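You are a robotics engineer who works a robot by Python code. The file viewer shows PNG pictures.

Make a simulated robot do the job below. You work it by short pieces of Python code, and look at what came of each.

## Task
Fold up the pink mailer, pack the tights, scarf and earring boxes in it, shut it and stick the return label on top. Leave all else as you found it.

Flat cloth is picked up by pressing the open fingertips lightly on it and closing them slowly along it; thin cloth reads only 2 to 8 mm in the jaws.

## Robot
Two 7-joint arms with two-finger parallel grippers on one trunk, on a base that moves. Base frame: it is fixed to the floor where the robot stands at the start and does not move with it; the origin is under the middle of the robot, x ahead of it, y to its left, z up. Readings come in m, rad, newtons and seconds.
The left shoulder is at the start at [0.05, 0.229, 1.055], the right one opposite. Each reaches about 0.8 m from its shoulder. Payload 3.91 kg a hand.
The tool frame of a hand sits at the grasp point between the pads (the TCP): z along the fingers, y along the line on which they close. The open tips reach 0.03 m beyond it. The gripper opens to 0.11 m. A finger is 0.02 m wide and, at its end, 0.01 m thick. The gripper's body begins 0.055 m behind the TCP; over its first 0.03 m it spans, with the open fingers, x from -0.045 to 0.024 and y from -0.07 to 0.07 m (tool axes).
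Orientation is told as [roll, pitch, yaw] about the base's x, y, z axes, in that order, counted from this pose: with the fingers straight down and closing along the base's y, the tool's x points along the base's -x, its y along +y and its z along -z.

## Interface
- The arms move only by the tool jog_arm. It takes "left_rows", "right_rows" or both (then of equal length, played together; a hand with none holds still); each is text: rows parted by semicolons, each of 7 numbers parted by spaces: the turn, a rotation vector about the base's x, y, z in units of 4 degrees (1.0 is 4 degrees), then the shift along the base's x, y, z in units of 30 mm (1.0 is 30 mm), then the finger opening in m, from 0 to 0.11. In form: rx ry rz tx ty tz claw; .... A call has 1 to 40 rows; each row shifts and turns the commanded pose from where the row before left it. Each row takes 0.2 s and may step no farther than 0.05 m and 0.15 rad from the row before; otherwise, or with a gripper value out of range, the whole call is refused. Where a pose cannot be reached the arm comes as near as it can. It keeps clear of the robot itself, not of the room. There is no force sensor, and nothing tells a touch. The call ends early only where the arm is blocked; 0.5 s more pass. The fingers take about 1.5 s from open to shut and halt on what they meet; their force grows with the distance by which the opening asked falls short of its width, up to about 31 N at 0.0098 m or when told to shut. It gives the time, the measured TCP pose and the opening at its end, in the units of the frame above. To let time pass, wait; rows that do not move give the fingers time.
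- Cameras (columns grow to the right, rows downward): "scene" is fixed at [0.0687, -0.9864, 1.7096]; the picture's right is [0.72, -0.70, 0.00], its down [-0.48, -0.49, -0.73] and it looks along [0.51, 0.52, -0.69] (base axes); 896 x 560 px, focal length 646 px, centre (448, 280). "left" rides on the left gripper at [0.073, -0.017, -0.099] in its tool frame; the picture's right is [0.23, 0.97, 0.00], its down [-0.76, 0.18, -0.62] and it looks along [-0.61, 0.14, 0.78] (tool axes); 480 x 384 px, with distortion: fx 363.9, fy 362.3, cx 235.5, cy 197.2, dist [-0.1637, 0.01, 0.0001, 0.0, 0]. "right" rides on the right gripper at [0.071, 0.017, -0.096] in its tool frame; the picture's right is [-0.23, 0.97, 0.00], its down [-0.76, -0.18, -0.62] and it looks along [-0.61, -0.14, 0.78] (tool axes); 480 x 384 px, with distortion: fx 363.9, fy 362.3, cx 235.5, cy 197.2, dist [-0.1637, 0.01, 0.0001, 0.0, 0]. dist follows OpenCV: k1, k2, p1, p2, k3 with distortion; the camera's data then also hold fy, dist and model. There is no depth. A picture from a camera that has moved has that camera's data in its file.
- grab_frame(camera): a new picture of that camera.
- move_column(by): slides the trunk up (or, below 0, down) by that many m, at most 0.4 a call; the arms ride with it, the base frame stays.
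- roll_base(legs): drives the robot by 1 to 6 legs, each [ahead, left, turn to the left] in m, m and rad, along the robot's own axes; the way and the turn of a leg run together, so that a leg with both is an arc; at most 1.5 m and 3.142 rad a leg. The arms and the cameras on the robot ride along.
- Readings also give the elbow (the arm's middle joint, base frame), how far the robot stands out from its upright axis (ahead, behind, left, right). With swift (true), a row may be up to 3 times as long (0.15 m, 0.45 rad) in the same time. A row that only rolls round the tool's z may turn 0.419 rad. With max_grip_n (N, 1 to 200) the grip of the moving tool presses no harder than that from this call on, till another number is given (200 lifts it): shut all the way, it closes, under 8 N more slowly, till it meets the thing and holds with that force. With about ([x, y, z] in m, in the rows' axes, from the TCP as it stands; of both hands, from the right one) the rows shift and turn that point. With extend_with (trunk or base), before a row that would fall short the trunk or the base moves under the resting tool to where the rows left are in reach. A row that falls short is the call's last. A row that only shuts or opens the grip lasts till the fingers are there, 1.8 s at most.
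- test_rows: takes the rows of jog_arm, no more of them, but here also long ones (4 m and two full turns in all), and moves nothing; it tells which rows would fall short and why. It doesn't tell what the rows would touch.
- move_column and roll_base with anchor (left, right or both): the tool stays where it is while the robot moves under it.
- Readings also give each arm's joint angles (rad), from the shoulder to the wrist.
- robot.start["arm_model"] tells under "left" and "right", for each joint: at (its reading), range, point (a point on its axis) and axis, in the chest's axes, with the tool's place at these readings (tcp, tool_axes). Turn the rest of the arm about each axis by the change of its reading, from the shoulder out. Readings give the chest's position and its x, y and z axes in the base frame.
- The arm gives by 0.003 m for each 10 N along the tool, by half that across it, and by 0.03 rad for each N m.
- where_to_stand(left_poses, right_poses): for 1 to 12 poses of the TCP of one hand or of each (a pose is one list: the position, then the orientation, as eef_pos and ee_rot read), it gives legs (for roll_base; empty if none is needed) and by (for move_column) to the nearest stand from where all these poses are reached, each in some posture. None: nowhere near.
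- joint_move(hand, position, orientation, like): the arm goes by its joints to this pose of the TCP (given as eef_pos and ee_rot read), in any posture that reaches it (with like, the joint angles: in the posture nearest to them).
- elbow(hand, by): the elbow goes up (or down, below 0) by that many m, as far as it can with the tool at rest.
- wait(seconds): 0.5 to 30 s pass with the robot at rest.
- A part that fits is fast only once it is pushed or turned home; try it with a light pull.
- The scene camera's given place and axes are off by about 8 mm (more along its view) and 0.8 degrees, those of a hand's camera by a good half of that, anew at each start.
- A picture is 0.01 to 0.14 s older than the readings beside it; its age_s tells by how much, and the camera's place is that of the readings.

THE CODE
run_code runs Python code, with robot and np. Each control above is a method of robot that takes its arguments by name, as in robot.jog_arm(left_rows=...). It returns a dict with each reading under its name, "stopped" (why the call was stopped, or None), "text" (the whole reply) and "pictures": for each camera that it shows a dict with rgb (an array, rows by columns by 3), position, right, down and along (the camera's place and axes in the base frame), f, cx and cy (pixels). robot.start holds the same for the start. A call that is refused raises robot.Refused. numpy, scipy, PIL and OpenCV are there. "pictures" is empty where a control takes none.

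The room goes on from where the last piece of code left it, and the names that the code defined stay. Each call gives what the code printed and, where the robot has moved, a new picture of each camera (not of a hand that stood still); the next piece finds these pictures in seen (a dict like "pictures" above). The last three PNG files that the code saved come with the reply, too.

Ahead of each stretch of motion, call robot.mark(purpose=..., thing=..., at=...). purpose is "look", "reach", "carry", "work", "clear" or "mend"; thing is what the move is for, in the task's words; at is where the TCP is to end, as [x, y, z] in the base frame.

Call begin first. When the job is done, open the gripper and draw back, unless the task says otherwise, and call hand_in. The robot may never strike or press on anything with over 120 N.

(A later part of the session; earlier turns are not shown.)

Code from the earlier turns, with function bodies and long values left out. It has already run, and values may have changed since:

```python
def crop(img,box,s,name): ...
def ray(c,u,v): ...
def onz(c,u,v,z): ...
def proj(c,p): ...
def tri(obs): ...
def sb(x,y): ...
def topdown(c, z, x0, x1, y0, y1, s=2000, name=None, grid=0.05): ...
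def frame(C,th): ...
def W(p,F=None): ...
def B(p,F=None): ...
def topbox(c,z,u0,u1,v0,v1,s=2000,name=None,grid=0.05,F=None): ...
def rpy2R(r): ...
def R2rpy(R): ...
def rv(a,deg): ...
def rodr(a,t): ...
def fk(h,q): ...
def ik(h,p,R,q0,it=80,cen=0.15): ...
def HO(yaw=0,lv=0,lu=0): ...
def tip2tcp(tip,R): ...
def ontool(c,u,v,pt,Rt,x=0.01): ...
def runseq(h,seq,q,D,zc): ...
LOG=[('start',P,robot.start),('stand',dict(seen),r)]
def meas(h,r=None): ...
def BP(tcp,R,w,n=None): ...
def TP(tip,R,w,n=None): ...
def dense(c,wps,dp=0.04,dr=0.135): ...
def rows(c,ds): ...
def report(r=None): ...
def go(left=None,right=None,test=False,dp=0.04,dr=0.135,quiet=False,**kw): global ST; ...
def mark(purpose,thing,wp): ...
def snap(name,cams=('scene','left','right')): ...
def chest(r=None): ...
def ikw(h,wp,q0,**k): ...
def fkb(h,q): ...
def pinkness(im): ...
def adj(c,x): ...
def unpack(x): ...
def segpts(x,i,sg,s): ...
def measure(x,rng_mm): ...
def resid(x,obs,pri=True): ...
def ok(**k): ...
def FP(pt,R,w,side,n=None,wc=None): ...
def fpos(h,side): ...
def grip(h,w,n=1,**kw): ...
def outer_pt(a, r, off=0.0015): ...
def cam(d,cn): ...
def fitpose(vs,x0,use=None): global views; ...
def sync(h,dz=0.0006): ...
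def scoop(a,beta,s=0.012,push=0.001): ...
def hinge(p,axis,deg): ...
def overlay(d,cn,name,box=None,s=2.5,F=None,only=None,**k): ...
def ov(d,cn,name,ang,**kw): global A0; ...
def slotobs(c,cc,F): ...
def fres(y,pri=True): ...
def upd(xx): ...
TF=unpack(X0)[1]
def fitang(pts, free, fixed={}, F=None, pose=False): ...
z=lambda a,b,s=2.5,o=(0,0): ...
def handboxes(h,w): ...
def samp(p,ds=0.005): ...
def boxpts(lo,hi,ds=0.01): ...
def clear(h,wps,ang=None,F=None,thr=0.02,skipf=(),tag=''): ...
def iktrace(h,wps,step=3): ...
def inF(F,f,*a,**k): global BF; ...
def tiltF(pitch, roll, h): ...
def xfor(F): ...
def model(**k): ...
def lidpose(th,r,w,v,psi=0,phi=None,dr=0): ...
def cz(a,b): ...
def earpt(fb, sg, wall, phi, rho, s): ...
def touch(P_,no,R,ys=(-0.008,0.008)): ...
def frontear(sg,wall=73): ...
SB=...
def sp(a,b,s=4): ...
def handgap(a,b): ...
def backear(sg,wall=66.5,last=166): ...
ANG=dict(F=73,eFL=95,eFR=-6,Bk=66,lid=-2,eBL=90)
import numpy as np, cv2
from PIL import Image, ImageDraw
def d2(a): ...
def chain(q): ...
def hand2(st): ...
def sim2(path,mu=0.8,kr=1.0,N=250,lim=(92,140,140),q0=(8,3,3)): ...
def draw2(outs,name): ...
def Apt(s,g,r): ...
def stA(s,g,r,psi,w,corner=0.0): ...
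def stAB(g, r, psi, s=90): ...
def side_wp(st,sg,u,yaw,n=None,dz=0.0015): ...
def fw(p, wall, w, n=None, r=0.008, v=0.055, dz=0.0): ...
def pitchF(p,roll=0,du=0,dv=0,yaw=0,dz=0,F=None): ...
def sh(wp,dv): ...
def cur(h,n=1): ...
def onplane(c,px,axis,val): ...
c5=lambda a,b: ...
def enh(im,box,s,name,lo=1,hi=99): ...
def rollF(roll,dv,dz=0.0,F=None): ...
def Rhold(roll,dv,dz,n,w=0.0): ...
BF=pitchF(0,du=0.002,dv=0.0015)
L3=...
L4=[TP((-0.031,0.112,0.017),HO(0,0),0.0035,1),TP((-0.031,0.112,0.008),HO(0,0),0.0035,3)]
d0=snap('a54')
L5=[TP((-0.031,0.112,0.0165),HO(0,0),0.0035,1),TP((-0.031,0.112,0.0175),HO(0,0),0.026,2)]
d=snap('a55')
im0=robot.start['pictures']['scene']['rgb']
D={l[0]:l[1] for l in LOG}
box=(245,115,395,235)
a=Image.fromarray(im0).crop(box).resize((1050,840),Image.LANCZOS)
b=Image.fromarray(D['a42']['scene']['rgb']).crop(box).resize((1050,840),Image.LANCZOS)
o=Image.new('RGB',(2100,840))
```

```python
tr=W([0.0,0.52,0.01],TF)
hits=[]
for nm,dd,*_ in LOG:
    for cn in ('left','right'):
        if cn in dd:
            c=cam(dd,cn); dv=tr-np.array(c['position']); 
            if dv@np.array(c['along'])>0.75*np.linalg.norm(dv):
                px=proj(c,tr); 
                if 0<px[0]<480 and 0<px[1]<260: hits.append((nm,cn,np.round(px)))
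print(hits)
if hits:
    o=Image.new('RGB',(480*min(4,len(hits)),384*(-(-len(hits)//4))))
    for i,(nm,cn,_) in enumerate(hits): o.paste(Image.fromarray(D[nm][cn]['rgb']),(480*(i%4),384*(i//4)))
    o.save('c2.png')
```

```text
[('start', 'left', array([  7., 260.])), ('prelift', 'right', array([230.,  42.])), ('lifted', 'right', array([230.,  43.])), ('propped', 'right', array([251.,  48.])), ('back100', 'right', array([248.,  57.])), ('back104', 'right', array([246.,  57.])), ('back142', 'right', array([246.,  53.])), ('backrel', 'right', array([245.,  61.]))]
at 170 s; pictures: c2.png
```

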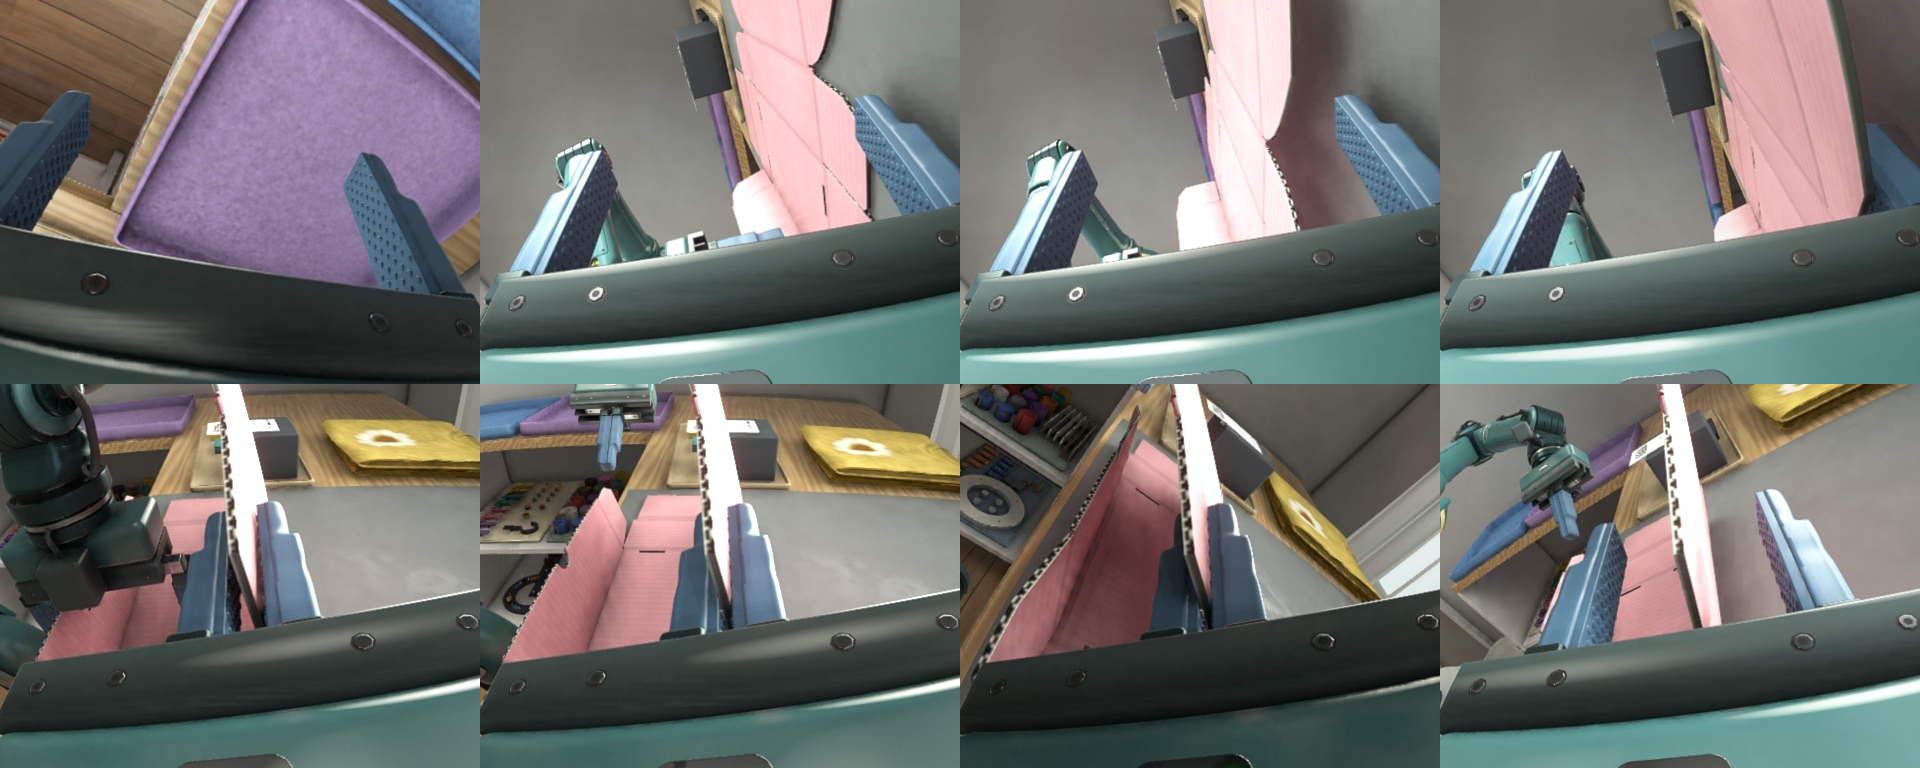

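```python
cs=cam(D['start'],'scene')
c7=lambda a,b:(245+a/7-0.43,115+b/7-0.43)
def onp(c,px,axis,val,F):
    r=ray(c,*px); r=r[1] if isinstance(r,tuple) else r
    o=B(c['position'],F); dv=F[1].T@np.array(r); t=(val-o[axis])/dv[axis]; return o+t*dv
for nm,pp in (('yellow top',[(148,208),(288,173),(381,308),(236,349)]),('black top',[(476,250),(620,213)]),('teal top',[(300,393),(350,462),(432,352)])):
    print(nm,[np.round(onp(cs,c7(*p),2,0.022,TF),4).tolist() for p in pp])
print('bottoms',[np.round(onp(cs,c7(*p),2,0.003,TF),4).tolist() for p in [(241,376),(383,338),(354,498),(479,283)]])
print('tray',[np.round(onp(cs,c7(*p),2,0.008,TF),4).tolist() for p in [(415,790),(962,603),(545,90),(66,222)]])
print('disp top',[np.round(onp(cs,c7(*p),2,0.082,TF),4).tolist() for p in [(555,520),(860,425),(735,268),(435,352)]])
print('BF in TF',B(BF[0],TF), np.degrees(np.arctan2(*(TF[1].T@BF[1])[[1,0],0])), 'robot in TF',B([0.2307,-0.1027,0],TF))
```

```text
yellow top [[-0.0818, 0.6576, 0.022], [-0.0276, 0.6575, 0.022], [-0.0254, 0.5503, 0.022], [-0.0802, 0.5485, 0.022]]
black top [[0.0181, 0.5719, 0.022], [0.0744, 0.5716, 0.022]]
teal top [[-0.0681, 0.5101, 0.022], [-0.0655, 0.4602, 0.022], [-0.0181, 0.5137, 0.022]]
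bottoms [[-0.0783, 0.5604, 0.003], [-0.0245, 0.5606, 0.003], [-0.0654, 0.4664, 0.003], [0.0191, 0.58, 0.003]]
tray [[-0.0995, 0.2909, 0.008], [0.0979, 0.3027, 0.008], [0.0861, 0.6951, 0.008], [-0.1083, 0.6863, 0.008]]
disp top [[-0.0351, 0.3085, 0.082], [0.0719, 0.3132, 0.082], [0.07, 0.4222, 0.082], [-0.0383, 0.42, 0.082]]
BF in TF [-0.0377 -0.1179  0.    ] -0.9519306485230836 robot in TF [-0.4373  0.0066 -0.781 ]
at 170 s; pictures: none, as the robot has not moved
```

```python
def TT(tip,R,w,n=None): return inF(TF,TP,tip,R,w,n)
Lw_=[TP((-0.031,0.1125,0.055),HO(0),0.03,1),TP((-0.032,0.118,0.095),HO(-4),0.035,1),TP((-0.03,0.17,0.125),HO(-18),0.045,2),TT((-0.02,0.33,0.14),HO(-70),0.075,7),TT((0.03,0.46,0.125),HO(-87),0.08,4),TT((0.044,0.517,0.095),HO(-90),0.08,2)]
Rw=[TP((-0.03,-0.1125,0.019),HO(0),0.024,2),TP((-0.03,-0.1125,0.058),HO(0),0.03,1),TP((-0.03,-0.118,0.095),HO(-4,-2),0.03,1),TP((-0.025,-0.19,0.16),HO(-25,-8),0.03,3)]
clear('left',Lw_,ANG,thr=0.03); clear('right',Rw,ANG,thr=0.03); iktrace('left',Lw_,step=4)
ok(left=Lw_,right=Rw)
mark("reach","tights box",Lw_[-1])
go(left=Lw_,right=Rw,dr=0.148)
d=snap('a56')
Image.fromarray(d['left']['rgb']).resize((1200,960),Image.BICUBIC).save('c1.png')
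ov(d,'scene','o1.png',ANG,box=SB,s=4)
```

```text
left 19 rows; tip+1-sL 0.012@0, tip-1-iL 0.012@1, fin+1-sL 0.014@0, fin-1-iL 0.014@0, tip+1-eFL 0.015@0, tip-1-eFL 0.015@0, tip+1-iL 0.018@0, tip-1-sL 0.018@1, fin+1-eFL 0.020@0, fin+1-iL 0.020@0, fin-1-eFL 0.020@0, fin-1-sL 0.020@0
 right 7 rows; tip-1-sR 0.009@0, tip+1-iR 0.009@1, fin+1-iR 0.009@1, fin-1-sR 0.009@1, tip+1-eFR 0.012@1, fin+1-eFR 0.012@1, tip-1-eFR 0.012@1, fin-1-eFR 0.012@1, tip-1-iR 0.015@0, tip+1-sR 0.015@1, fin+1-sR 0.015@1, fin-1-iR 0.015@1, tip+1-floor 0.016@0, tip+1-table 0.017@0, tip-1-table 0.018@0, tip-1-floor 0.019@0, tip+1-eBR 0.027@0, tip-1-eBR 0.027@1, fin+1-eBR 0.028@1, fin-1-eBR 0.028@1, body-sR 0.030@0, body-iR 0.030@0
0 err 0.000 marg 0.57 [ 1.96  0.17 -1.96  1.83  1.88 -1.18  1.5 ] elbow [-0.07  0.39  0.38]
4 err 0.000 marg 0.55 [ 1.94  0.42 -1.73  1.93  1.88 -1.45  1.12] elbow [-0.09  0.46  0.37]
8 err 0.000 marg 0.42 [ 1.9   0.85 -1.7   2.02  1.82 -1.59  0.37] elbow [-0.15  0.57  0.34]
12 err 0.000 marg 0.30 [ 1.89  1.15 -1.68  1.88  1.75 -1.7  -0.5 ] elbow [-0.23  0.63  0.32]
16 err 0.000 marg 0.30 [ 1.82  1.19 -1.68  1.46  1.65 -1.7  -1.26] elbow [-0.24  0.63  0.3 ]
18 err 0.000 marg 0.37 [ 1.73  1.17 -1.67  1.25  1.61 -1.64 -1.51] elbow [-0.23  0.63  0.29]
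19 rows: every row is in reach
left  tcp [0.071  0.6339 0.1241] tip [0.0709 0.6339 0.0941] w 0.0803 dev mm [-0.1 -2.3 -0.9] deg [0.1 0.1 0.1] q [ 1.97  1.15 -2.04  1.26  1.75 -1.53 -1.51]
right tcp [-0.0279 -0.1935  0.1905] tip [-0.0279 -0.1892  0.1609] w 0.0294 dev mm [-2.9  0.7  0.8] deg [0.2 0.1 0.1] q [ 1.78  1.34 -1.44  2.04 -1.26  1.74 -1.92]
t 174.7 chest z 1.0544 stopped None
at 175 s; pictures: scene, right, left, c1.png, o1.png
```

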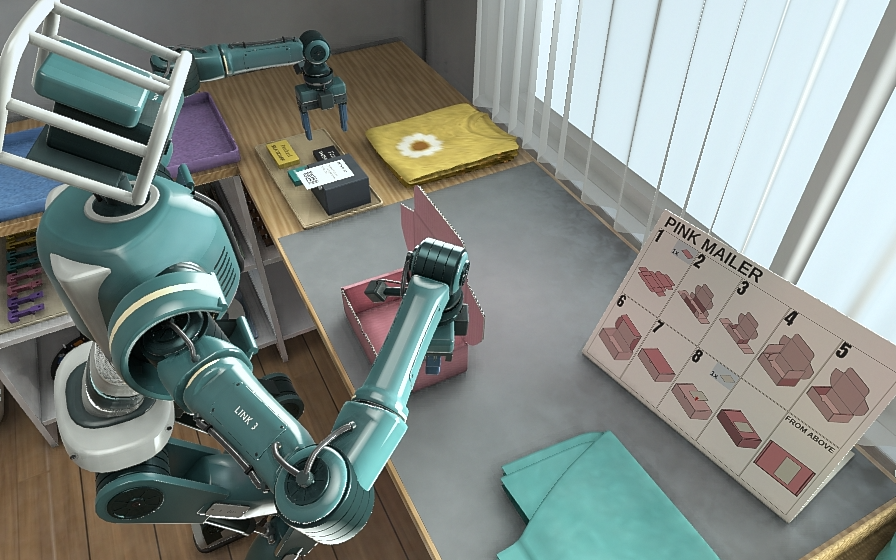

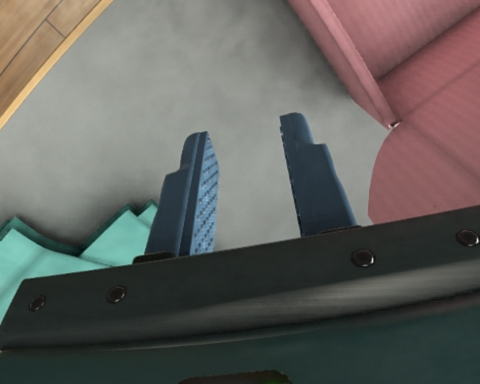

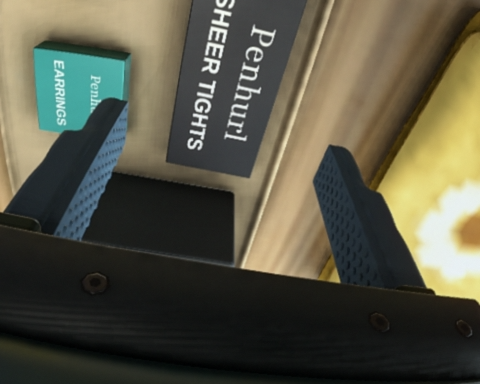

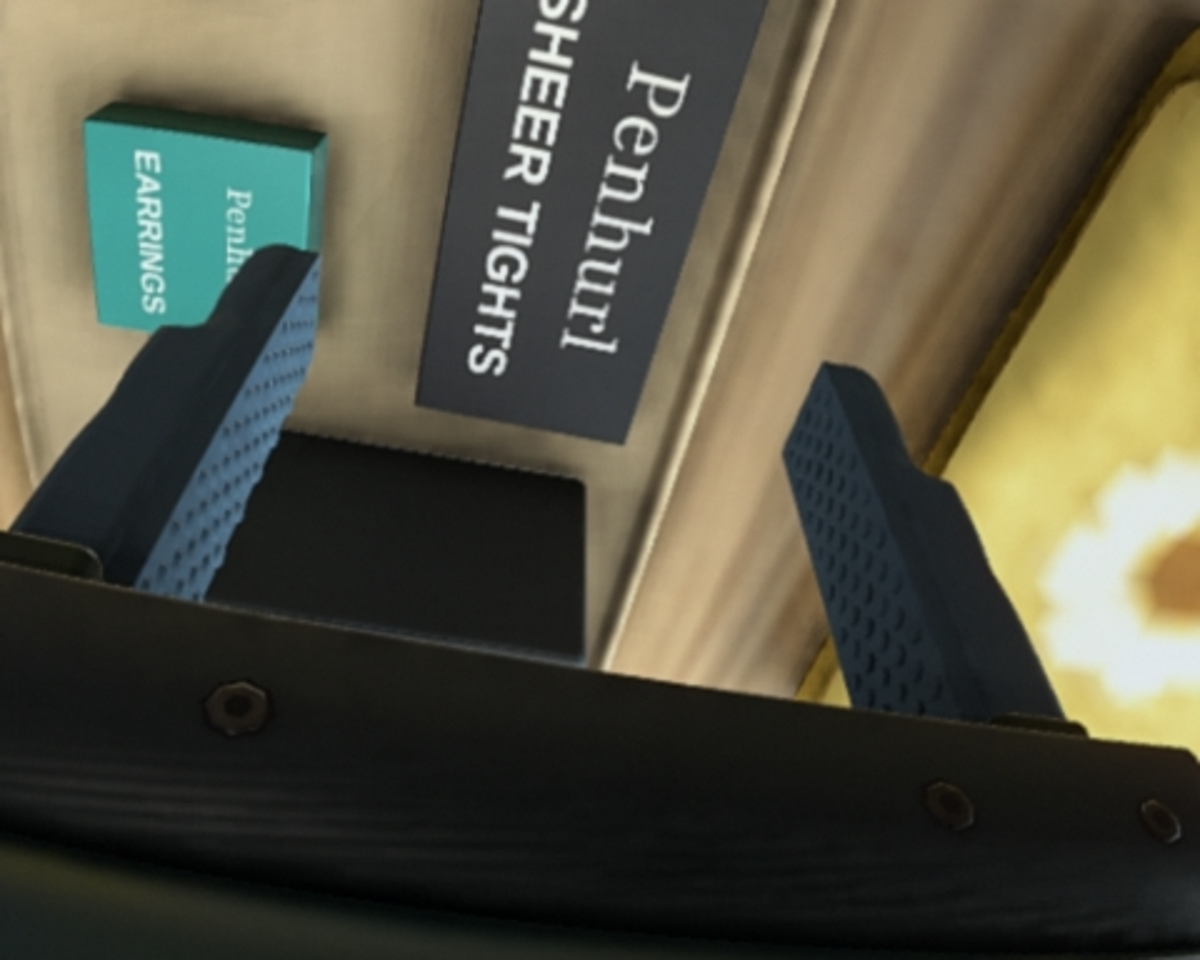

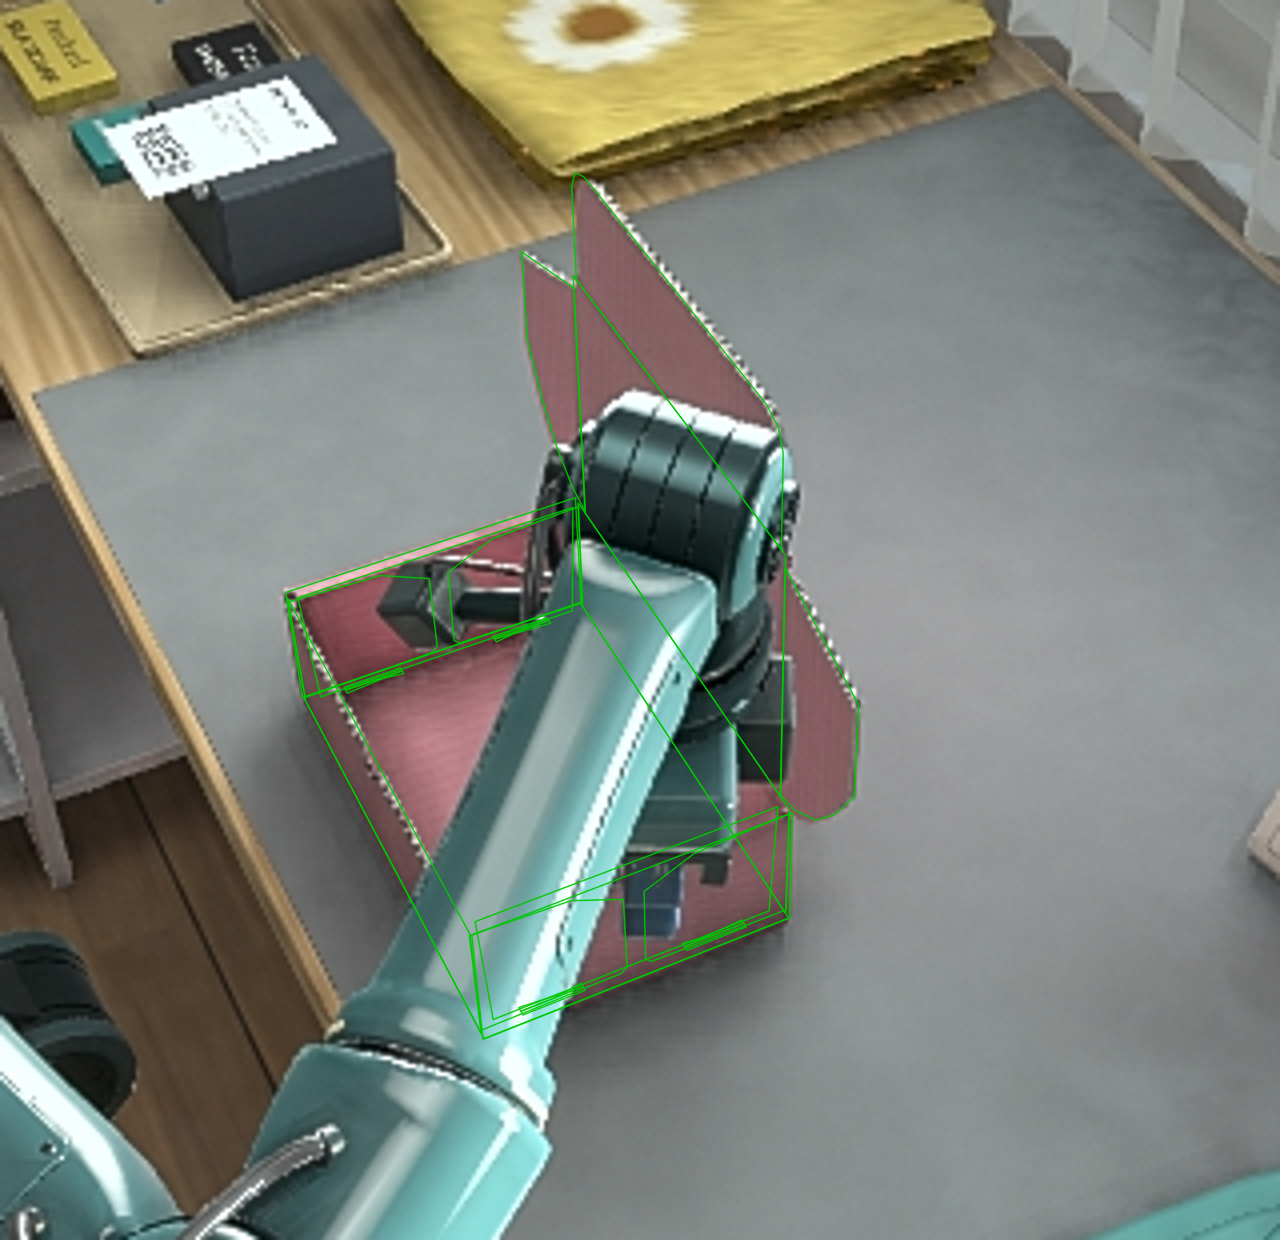

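```python
cl=cam(d,'left')
zz=lambda a,b:(a/2.5-0.3,b/2.5-0.3)
def tri2(ca,pa,cb,pb,F=TF):
    A=[];b=[]
    for c,p in ((ca,pa),(cb,pb)):
        r=ray(c,*p); r=np.array(r[1] if isinstance(r,tuple) else r); r=r/np.linalg.norm(r); M=np.eye(3)-np.outer(r,r); A.append(M); b.append(M@np.array(c['position']))
    A=np.vstack(A); b=np.hstack(b); x=np.linalg.lstsq(A,b,rcond=None)[0]; return np.round(B(x,F),4),round(np.linalg.norm(A@x-b),4)
print('teal far-left top',tri2(cs,c7(300,393),cl,zz(84,121)),'near-left top',tri2(cs,c7(350,462),cl,zz(99,322)),'bottom?',tri2(cs,c7(303,420),cl,zz(112,103)))
for zt in (0.016,0.02,0.024):
    print(zt,'teal',[np.round(onp(cl,zz(*p),2,zt,TF),4).tolist() for p in [(84,121),(313,151),(99,322)]])
    print(zt,'black',[np.round(onp(cl,zz(*p),2,zt,TF),4).tolist() for p in [(416,403),(626,444),(482,0),(767,0)]])
for zt in (0.0,0.003,0.006):
    print(zt,'teal bottom',[np.round(onp(cl,zz(*p),2,zt,TF),4).tolist() for p in [(112,103),(327,133)]],'disp',[np.round(onp(cl,zz(*p),2,zt,TF),4).tolist() for p in [(283,430),(584,482)]])
print('rim',[np.round(onp(cl,zz(*p),2,0.01,TF),4).tolist() for p in [(830,0),(700,360),(605,665)]])
print('disp top corner',tri2(cs,c7(735,268),cl,zz(586,660)))
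```

```text
teal far-left top (array([-0.0692,  0.5117,  0.0218]), np.float64(0.0019)) near-left top (array([-0.0671,  0.4586,  0.0237]), np.float64(0.0019)) bottom? (array([-0.0688,  0.5128,  0.0093]), np.float64(0.0005))
0.016 teal [[-0.0734, 0.5098, 0.016], [-0.0166, 0.5119, 0.016], [-0.0723, 0.4539, 0.016]]
0.016 black [[0.0164, 0.4468, 0.016], [0.0762, 0.4466, 0.016], [0.0164, 0.5533, 0.016], [0.0757, 0.568, 0.016]]
0.02 teal [[-0.0714, 0.5113, 0.02], [-0.0157, 0.5134, 0.02], [-0.0703, 0.4565, 0.02]]
0.02 black [[0.0167, 0.4495, 0.02], [0.0753, 0.4493, 0.02], [0.0166, 0.554, 0.02], [0.0748, 0.5684, 0.02]]
0.024 teal [[-0.0694, 0.5128, 0.024], [-0.0148, 0.5149, 0.024], [-0.0684, 0.4591, 0.024]]
0.024 black [[0.017, 0.4522, 0.024], [0.0744, 0.4521, 0.024], [0.0169, 0.5547, 0.024], [0.074, 0.5688, 0.024]]
0.0 teal bottom [[-0.0735, 0.5096, 0.0], [-0.0171, 0.5113, 0.0]] disp [[-0.0239, 0.4168, 0.0], [0.0705, 0.4184, 0.0]]
0.003 teal bottom [[-0.0721, 0.5107, 0.003], [-0.0164, 0.5124, 0.003]] disp [[-0.0231, 0.4191, 0.003], [0.07, 0.4207, 0.003]]
0.006 teal bottom [[-0.0707, 0.5118, 0.006], [-0.0158, 0.5134, 0.006]] disp [[-0.0224, 0.4214, 0.006], [0.0695, 0.4229, 0.006]]
rim [[0.0906, 0.5713, 0.01], [0.0899, 0.4746, 0.01], [0.0953, 0.3461, 0.01]]
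disp top corner (array([0.0703, 0.4254, 0.0798]), np.float64(0.0009))
at 175 s; pictures: none, as the robot has not moved
```

```python
Rt=HO(-90)
Lw_=[TT((0.045,0.514,0.055),Rt,0.068,1),TT((0.045,0.514,0.025),Rt,0.068,1),TT((0.045,0.514,0.0115),Rt,0.068,1),TT((0.0455,0.514,0.011),Rt,0.052,2)]
mark("reach","tights box",Lw_[-1])
go(left=Lw_)
d=snap('a57')
print(B(meas('left')[0],TF))
```

```text
left  tcp [0.0727 0.6308 0.04  ] tip [0.0729 0.6308 0.01  ] w 0.0567 dev mm [ 0.1 -2.4 -1. ] deg [ 0.1 -0.3  0. ] q [ 1.78  1.14 -2.03  1.26  1.74 -1.34 -1.5 ]
right tcp [-0.028  -0.1938  0.1905] tip [-0.0281 -0.1895  0.1609] w 0.0294 dev mm [-3.   0.4  0.8] deg [0.2 0.1 0.1] q [ 1.78  1.34 -1.44  2.04 -1.26  1.74 -1.92]
t 176.7 chest z 1.0544 stopped None
[0.0455 0.5116 0.04  ]
at 177 s; pictures: scene, left
```

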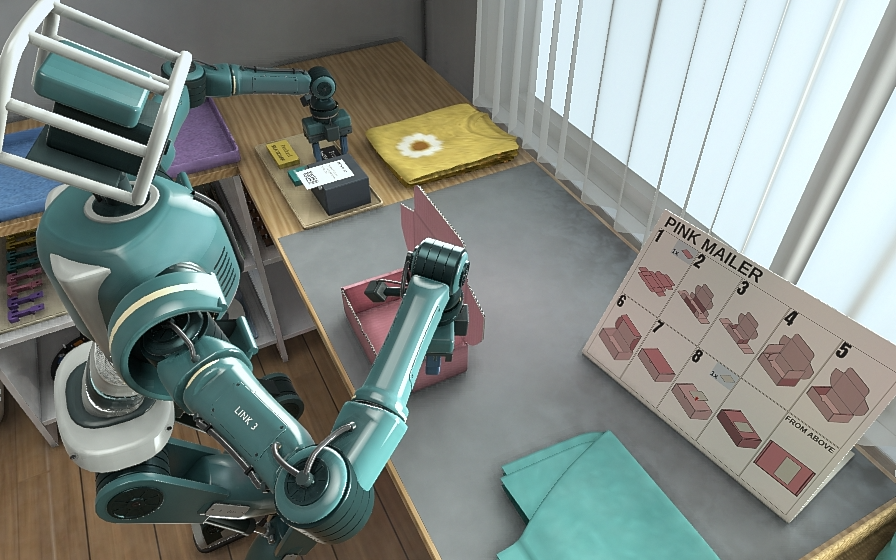

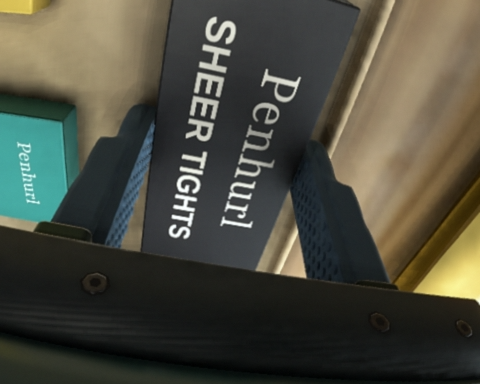

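```python
wg=0.052
Lw_=[TT((0.045,0.515,0.04),Rt,wg,1),TT((0.042,0.513,0.08),Rt,wg,1),TT((0.035,0.495,0.115),Rt,wg,1),TT((0.02,0.455,0.128),Rt,wg,1),TP((-0.018,0.24,0.122),Rt,wg,8),TP((-0.014,0.03,0.108),Rt,wg,5),TP((-0.011,-0.008,0.098),Rt,wg,1),TP((-0.009,-0.028,0.068),Rt,wg,1),TP((-0.008,-0.030,0.032),Rt,wg,1),TP((-0.008,-0.030,0.014),Rt,wg,1),TP((-0.008,-0.030,0.0065),Rt,wg,1)]
clear('left',Lw_,ANG,thr=0.025); print(handgap(Lw_[-1],cur('right')),handgap(Lw_[-4],cur('right'))); iktrace('left',Lw_,step=6)
if ok(left=Lw_):
    mark("carry","tights box",Lw_[-1])
    go(left=Lw_,dp=0.046)
d=snap('a58')
```

```text
left 26 rows; tip+1-table 0.007@25, tip+1-floor 0.007@25, tip-1-table 0.007@25, tip-1-floor 0.007@25, body-lid 0.014@25, body-tuck 0.015@22, body-wL 0.021@18, body-F 0.021@25, body-Bk 0.025@25
(np.float64(0.054), 'wrist', 'body') (np.float64(0.055), 'wrist', 'body')
0 err 0.000 marg 0.56 [ 1.78  1.16 -1.92  1.26  1.7  -1.44 -1.51] elbow [-0.23  0.63  0.3 ]
6 err 0.000 marg 0.30 [ 1.83  1.21 -1.67  1.63  1.67 -1.71 -1.16] elbow [-0.24  0.63  0.3 ]
12 err 0.000 marg 0.40 [ 1.84  0.86 -1.65  2.    1.78 -1.6  -0.45] elbow [-0.15  0.57  0.33]
18 err 0.000 marg 0.51 [ 1.82  0.2  -1.65  1.73  1.81 -1.5  -0.09] elbow [-0.06  0.4   0.35]
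24 err 0.000 marg 0.16 [ 1.58 -0.24 -1.72  1.26  1.63 -1.43 -0.11] elbow [-0.06  0.26  0.27]
25 err 0.000 marg 0.16 [ 1.56 -0.24 -1.71  1.26  1.6  -1.43 -0.11] elbow [-0.06  0.26  0.27]
26 rows: every row is in reach
left  tcp [-0.0099 -0.0299  0.035 ] tip [-0.0098 -0.0297  0.005 ] w 0.0567 dev mm [-1.9  0.1 -1.5] deg [ 0.2 -0.2 -0. ] q [ 1.74 -0.28 -1.93  1.26  1.86 -1.24 -0.13]
right tcp [-0.0278 -0.1936  0.1906] tip [-0.0279 -0.1893  0.161 ] w 0.0294 dev mm [-2.8  0.6  0.9] deg [0.2 0.1 0.1] q [ 1.78  1.34 -1.44  2.04 -1.27  1.74 -1.92]
t 181.5 chest z 1.0546 stopped None
at 182 s; pictures: scene, left
```

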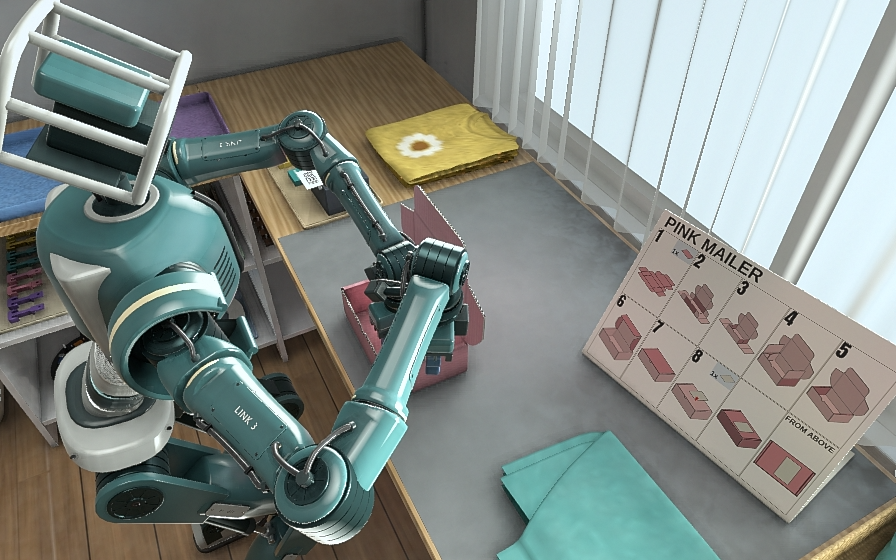

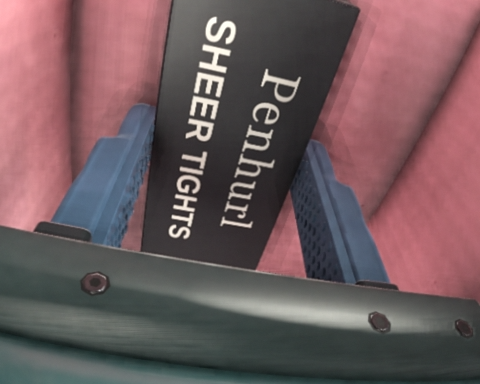

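```python
Lw_=[TP((-0.008,-0.030,0.007),Rt,0.068,1),TP((-0.008,-0.030,0.02),Rt,0.072,1),TP((-0.009,-0.026,0.06),Rt,0.072,1),TP((-0.013,0.0,0.095),Rt,0.072,1),TP((-0.025,0.22,0.11),Rt,0.074,5),TT((-0.058,0.42,0.118),Rt,0.074,7),TT((-0.055,0.56,0.10),HO(-89),0.074,3),TT((-0.054,0.603,0.075),HO(-89),0.074,2)]
clear('left',Lw_,ANG,thr=0.025)
mark("reach","scarf box",Lw_[-1])
go(left=Lw_,dp=0.048)
d=snap('a59')
Image.fromarray(d['left']['rgb']).resize((1200,960),Image.BICUBIC).save('c1.png')
```

```text
left 26 rows; tip+1-floor 0.007@0, tip-1-floor 0.007@0, tip+1-table 0.008@0, tip-1-table 0.008@0, body-lid 0.014@1, body-tuck 0.015@3, fin-1-F 0.017@1, body-F 0.022@0, tip-1-F 0.022@4, body-wL 0.023@7
left  tcp [-0.0302  0.7165  0.1027] tip [-0.0302  0.7165  0.0727] w 0.0735 dev mm [-1.9 -4.1 -2.3] deg [ 0.1 -0.1 -0.1] q [ 1.98  1.49 -1.95  1.39  1.59 -1.61 -1.68]
right tcp [-0.0279 -0.1936  0.1905] tip [-0.028  -0.1893  0.1609] w 0.0294 dev mm [-2.9  0.5  0.8] deg [0.2 0.1 0.1] q [ 1.78  1.34 -1.44  2.04 -1.26  1.74 -1.92]
t 186.6 chest z 1.0532 stopped None
at 187 s; pictures: scene, left, c1.png
```

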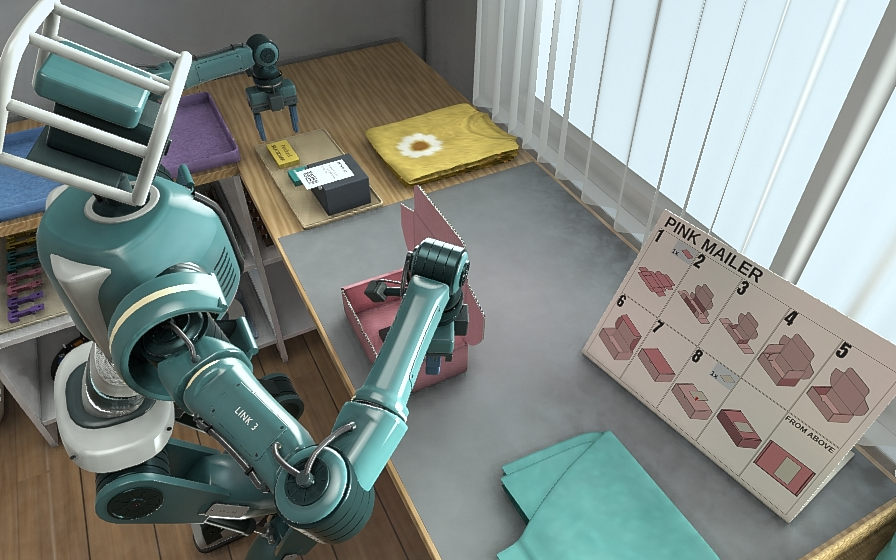

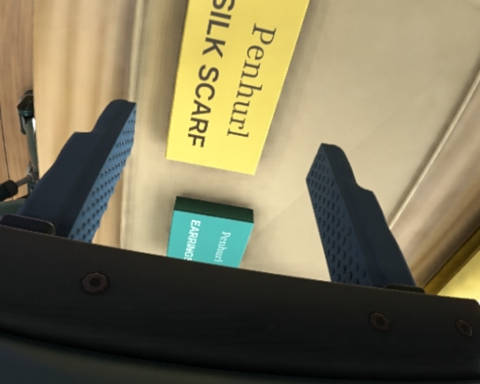

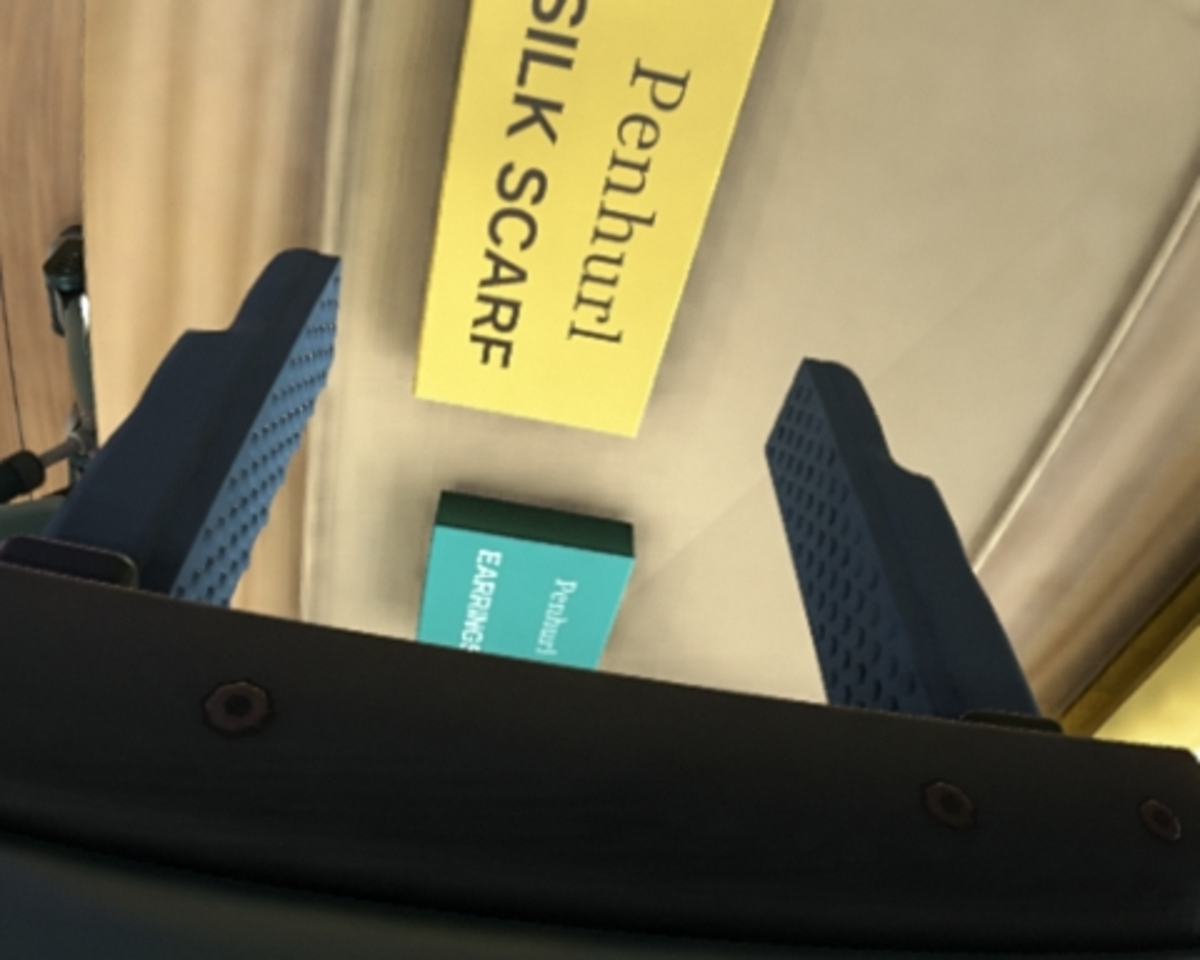

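```python
cl=cam(d,'left')
print(tri2(cs,c7(236,349),cl,zz(415,396)),tri2(cs,c7(381,308),cl,zz(637,437)))
print([np.round(onp(cl,zz(*p),2,0.021,TF),4).tolist() for p in [(415,396),(637,437),(471,0),(775,0)]])
print('teal',[np.round(onp(cl,zz(*p),2,0.022,TF),4).tolist() for p in [(436,524),(635,557)]],[np.round(onp(cl,zz(*p),2,0.006,TF),4).tolist() for p in [(442,490),(632,522)]])
print('rim',np.round(onp(cl,zz(340,100),2,0.01,TF),4), B(meas('left')[0],TF))
```

```text
(array([-0.0802,  0.5499,  0.0211]), np.float64(0.0004)) (array([-0.0255,  0.5513,  0.0212]), np.float64(0.0006))
[[-0.0805, 0.5499, 0.021], [-0.0259, 0.5513, 0.021], [-0.0836, 0.6403, 0.021], [-0.0285, 0.6548, 0.021]]
teal [[-0.0697, 0.5119, 0.022], [-0.0155, 0.5135, 0.022]] [[-0.0699, 0.5107, 0.006], [-0.0154, 0.5124, 0.006]]
rim [-0.1076  0.6125  0.01  ] [-0.056   0.599   0.1027]
at 187 s; pictures: none, as the robot has not moved
```

```python
Ry=HO(-88.4); wg=0.0495
Lw_=[TT((-0.053,0.608,0.04),Ry,0.068,1),TT((-0.053,0.608,0.02),Ry,0.066,1),TT((-0.053,0.608,0.0125),Ry,0.066,1),TT((-0.053,0.608,0.0125),Ry,wg,2)]
mark("reach","scarf box",Lw_[-1])
go(left=Lw_)
d0=snap('a60'); print(B(meas('left')[0],TF))
if 0.051<meas('left')[2]<0.058:
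    Lw_=[TT((-0.053,0.605,0.04),Ry,wg,1),TT((-0.054,0.585,0.08),Ry,wg,1),TT((-0.055,0.55,0.112),Ry,wg,1),TT((-0.056,0.50,0.126),Rt,wg,1),TP((-0.022,0.24,0.122),Rt,wg,8),TP((-0.014,0.03,0.108),Rt,wg,5),TP((-0.011,-0.008,0.098),Rt,wg,1),TP((-0.009,-0.028,0.068),Rt,wg,1),TP((-0.008,-0.030,0.036),Rt,wg,1),TP((-0.008,-0.030,0.0225),Rt,wg,1)]
    mark("carry","scarf box",Lw_[-1])
    go(left=Lw_,dp=0.048)
d=snap('a61')
Image.fromarray(d0['left']['rgb']).save('c1.png')
```

```text
left  tcp [-0.0283  0.7234  0.0412] tip [-0.0282  0.7235  0.0112] w 0.0541 dev mm [-0.9 -2.2 -1.3] deg [ 0.1 -0.1 -0.1] q [ 1.83  1.48 -2.    1.35  1.63 -1.41 -1.69]
right tcp [-0.0278 -0.1936  0.1905] tip [-0.0279 -0.1893  0.1609] w 0.0294 dev mm [-2.8  0.6  0.8] deg [0.2 0.1 0.1] q [ 1.78  1.34 -1.44  2.04 -1.26  1.74 -1.92]
t 188.2 chest z 1.0532 stopped None
[-0.0539  0.6059  0.0412]
left  tcp [-0.0096 -0.0312  0.0522] tip [-0.0096 -0.0312  0.0222] w 0.0541 dev mm [-1.6 -1.2 -0.3] deg [ 0.1 -0.1 -0.1] q [ 1.73 -0.26 -1.85  1.28  1.81 -1.32 -0.12]
right tcp [-0.0278 -0.1936  0.1905] tip [-0.0279 -0.1893  0.1609] w 0.0294 dev mm [-2.8  0.6  0.8] deg [0.2 0.1 0.1] q [ 1.78  1.34 -1.44  2.04 -1.27  1.74 -1.92]
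t 193.7 chest z 1.056 stopped None
at 194 s; pictures: scene, left, c1.png
```

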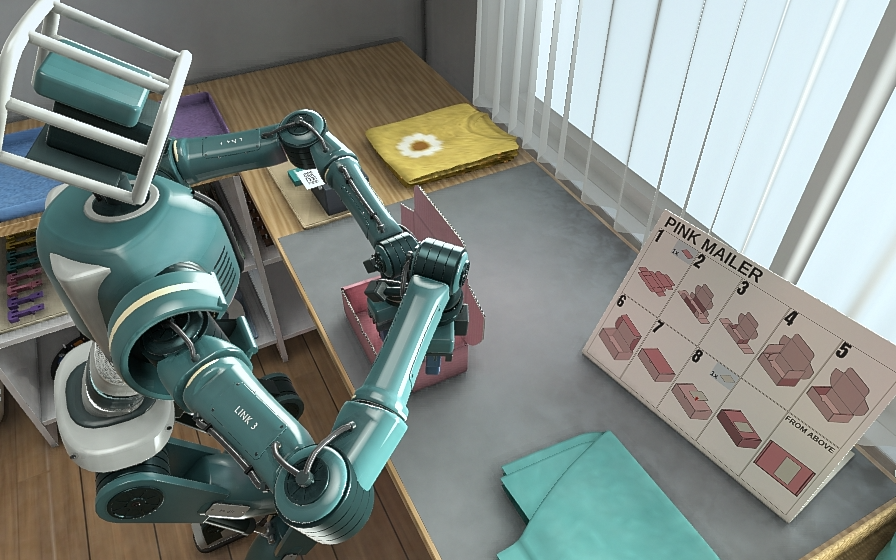

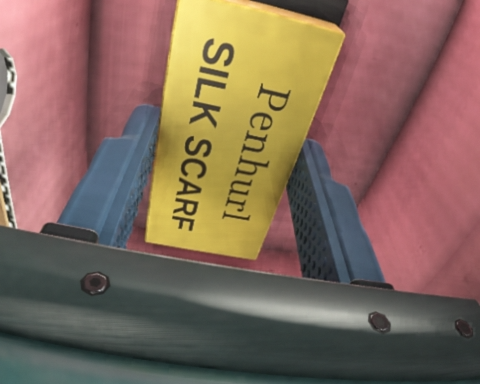

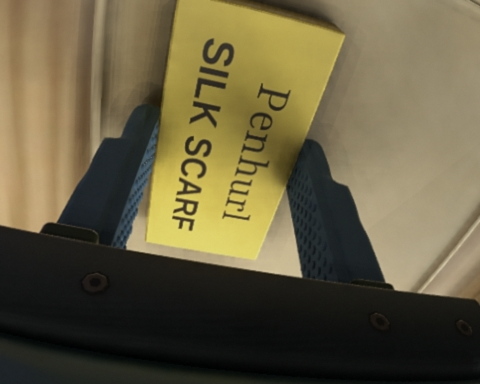

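```python
Lw_=[TP((-0.008,-0.030,0.023),Rt,0.066,1),TP((-0.008,-0.030,0.036),Rt,0.07,1),TP((-0.009,-0.024,0.07),Rt,0.07,1),TP((-0.013,0.005,0.098),Rt,0.07,1),TP((-0.025,0.22,0.11),Rt,0.07,5),TT((-0.045,0.42,0.118),Rt,0.07,7),TT((-0.042,0.462,0.108),Ry,0.07,1),TT((-0.041,0.485,0.078),Ry,0.07,1),TT((-0.041,0.489,0.042),Ry,0.07,1),TT((-0.041,0.489,0.02),Ry,0.068,1),TT((-0.041,0.489,0.0125),Ry,0.068,1),TT((-0.041,0.489,0.0125),Ry,wg,2)]
clear('left',Lw_,ANG,thr=0.025)
mark("reach","earring box",Lw_[-1])
go(left=Lw_,dp=0.048)
d=snap('a62'); print(B(meas('left')[0],TF))
```

```text
left 27 rows; tip+1-table 0.013@24, tip-1-table 0.013@24, body-lid 0.014@1, body-tuck 0.015@2, fin-1-F 0.019@1, body-disp 0.021@24, tip+1-floor 0.023@0, tip-1-floor 0.023@0, body-wL 0.023@6, tip-1-F 0.024@2
left  tcp [-0.0153  0.6045  0.0408] tip [-0.0153  0.6047  0.0108] w 0.0541 dev mm [-1.9 -2.2 -1.7] deg [ 0.3  0.  -0.2] q [ 1.78  1.45 -1.93  1.71  1.57 -1.41 -1.29]
right tcp [-0.0279 -0.1935  0.1905] tip [-0.0279 -0.1892  0.1609] w 0.0294 dev mm [-2.9  0.7  0.8] deg [0.2 0.1 0.1] q [ 1.78  1.34 -1.44  2.04 -1.26  1.74 -1.92]
t 199.2 chest z 1.0545 stopped None
[-0.0429  0.4868  0.0408]
at 199 s; pictures: scene, left
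```

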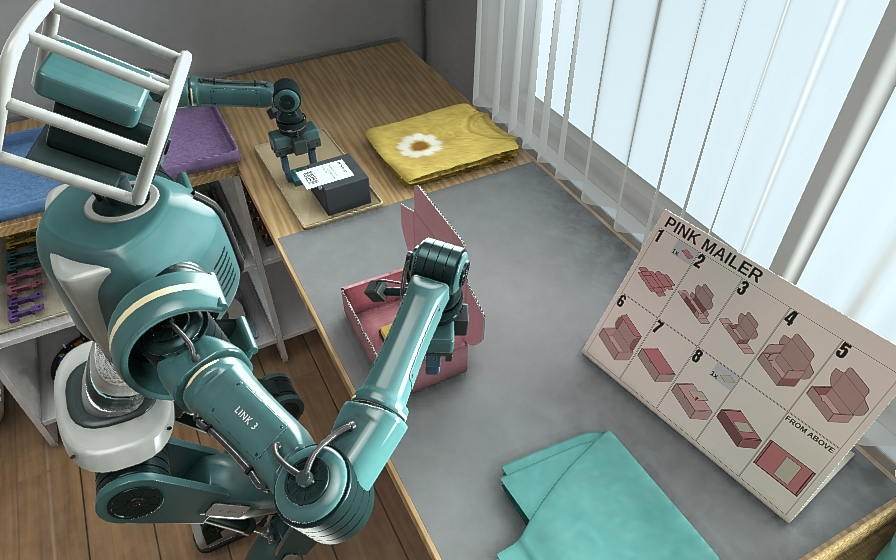

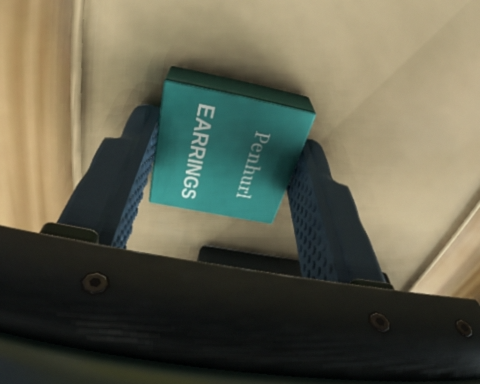

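```python
Lw_=[TT((-0.041,0.490,0.042),Ry,wg,1),TT((-0.041,0.488,0.085),Ry,wg,1),TT((-0.042,0.472,0.115),Ry,wg,1),TT((-0.045,0.43,0.126),Rt,wg,1),TP((-0.022,0.24,0.12),Rt,wg,7),TP((-0.014,0.11,0.108),Rt,wg,3),TP((-0.011,0.076,0.096),Rt,wg,1),TP((-0.009,0.067,0.064),Rt,wg,1),TP((-0.008,0.0665,0.03),Rt,wg,1),TP((-0.008,0.0665,0.014),Rt,wg,1),TP((-0.008,0.0665,0.0075),Rt,wg,1)]
mark("carry","earring box",Lw_[-1])
go(left=Lw_,dp=0.048)
d=snap('a63')
ov(d,'left','o2.png',ANG)
```

```text
left  tcp [-0.0075  0.0659  0.0356] tip [-0.0075  0.0659  0.0056] w 0.0541 dev mm [ 0.5 -0.6 -1.9] deg [-0.   0.1  0. ] q [ 1.74  0.04 -1.9   1.61  1.74 -1.25 -0.08]
right tcp [-0.0278 -0.1936  0.1906] tip [-0.0279 -0.1893  0.161 ] w 0.0294 dev mm [-2.8  0.6  0.9] deg [0.2 0.1 0.1] q [ 1.78  1.34 -1.44  2.04 -1.26  1.74 -1.92]
t 203.5 chest z 1.0542 stopped None
at 203 s; pictures: scene, left, o2.png
```

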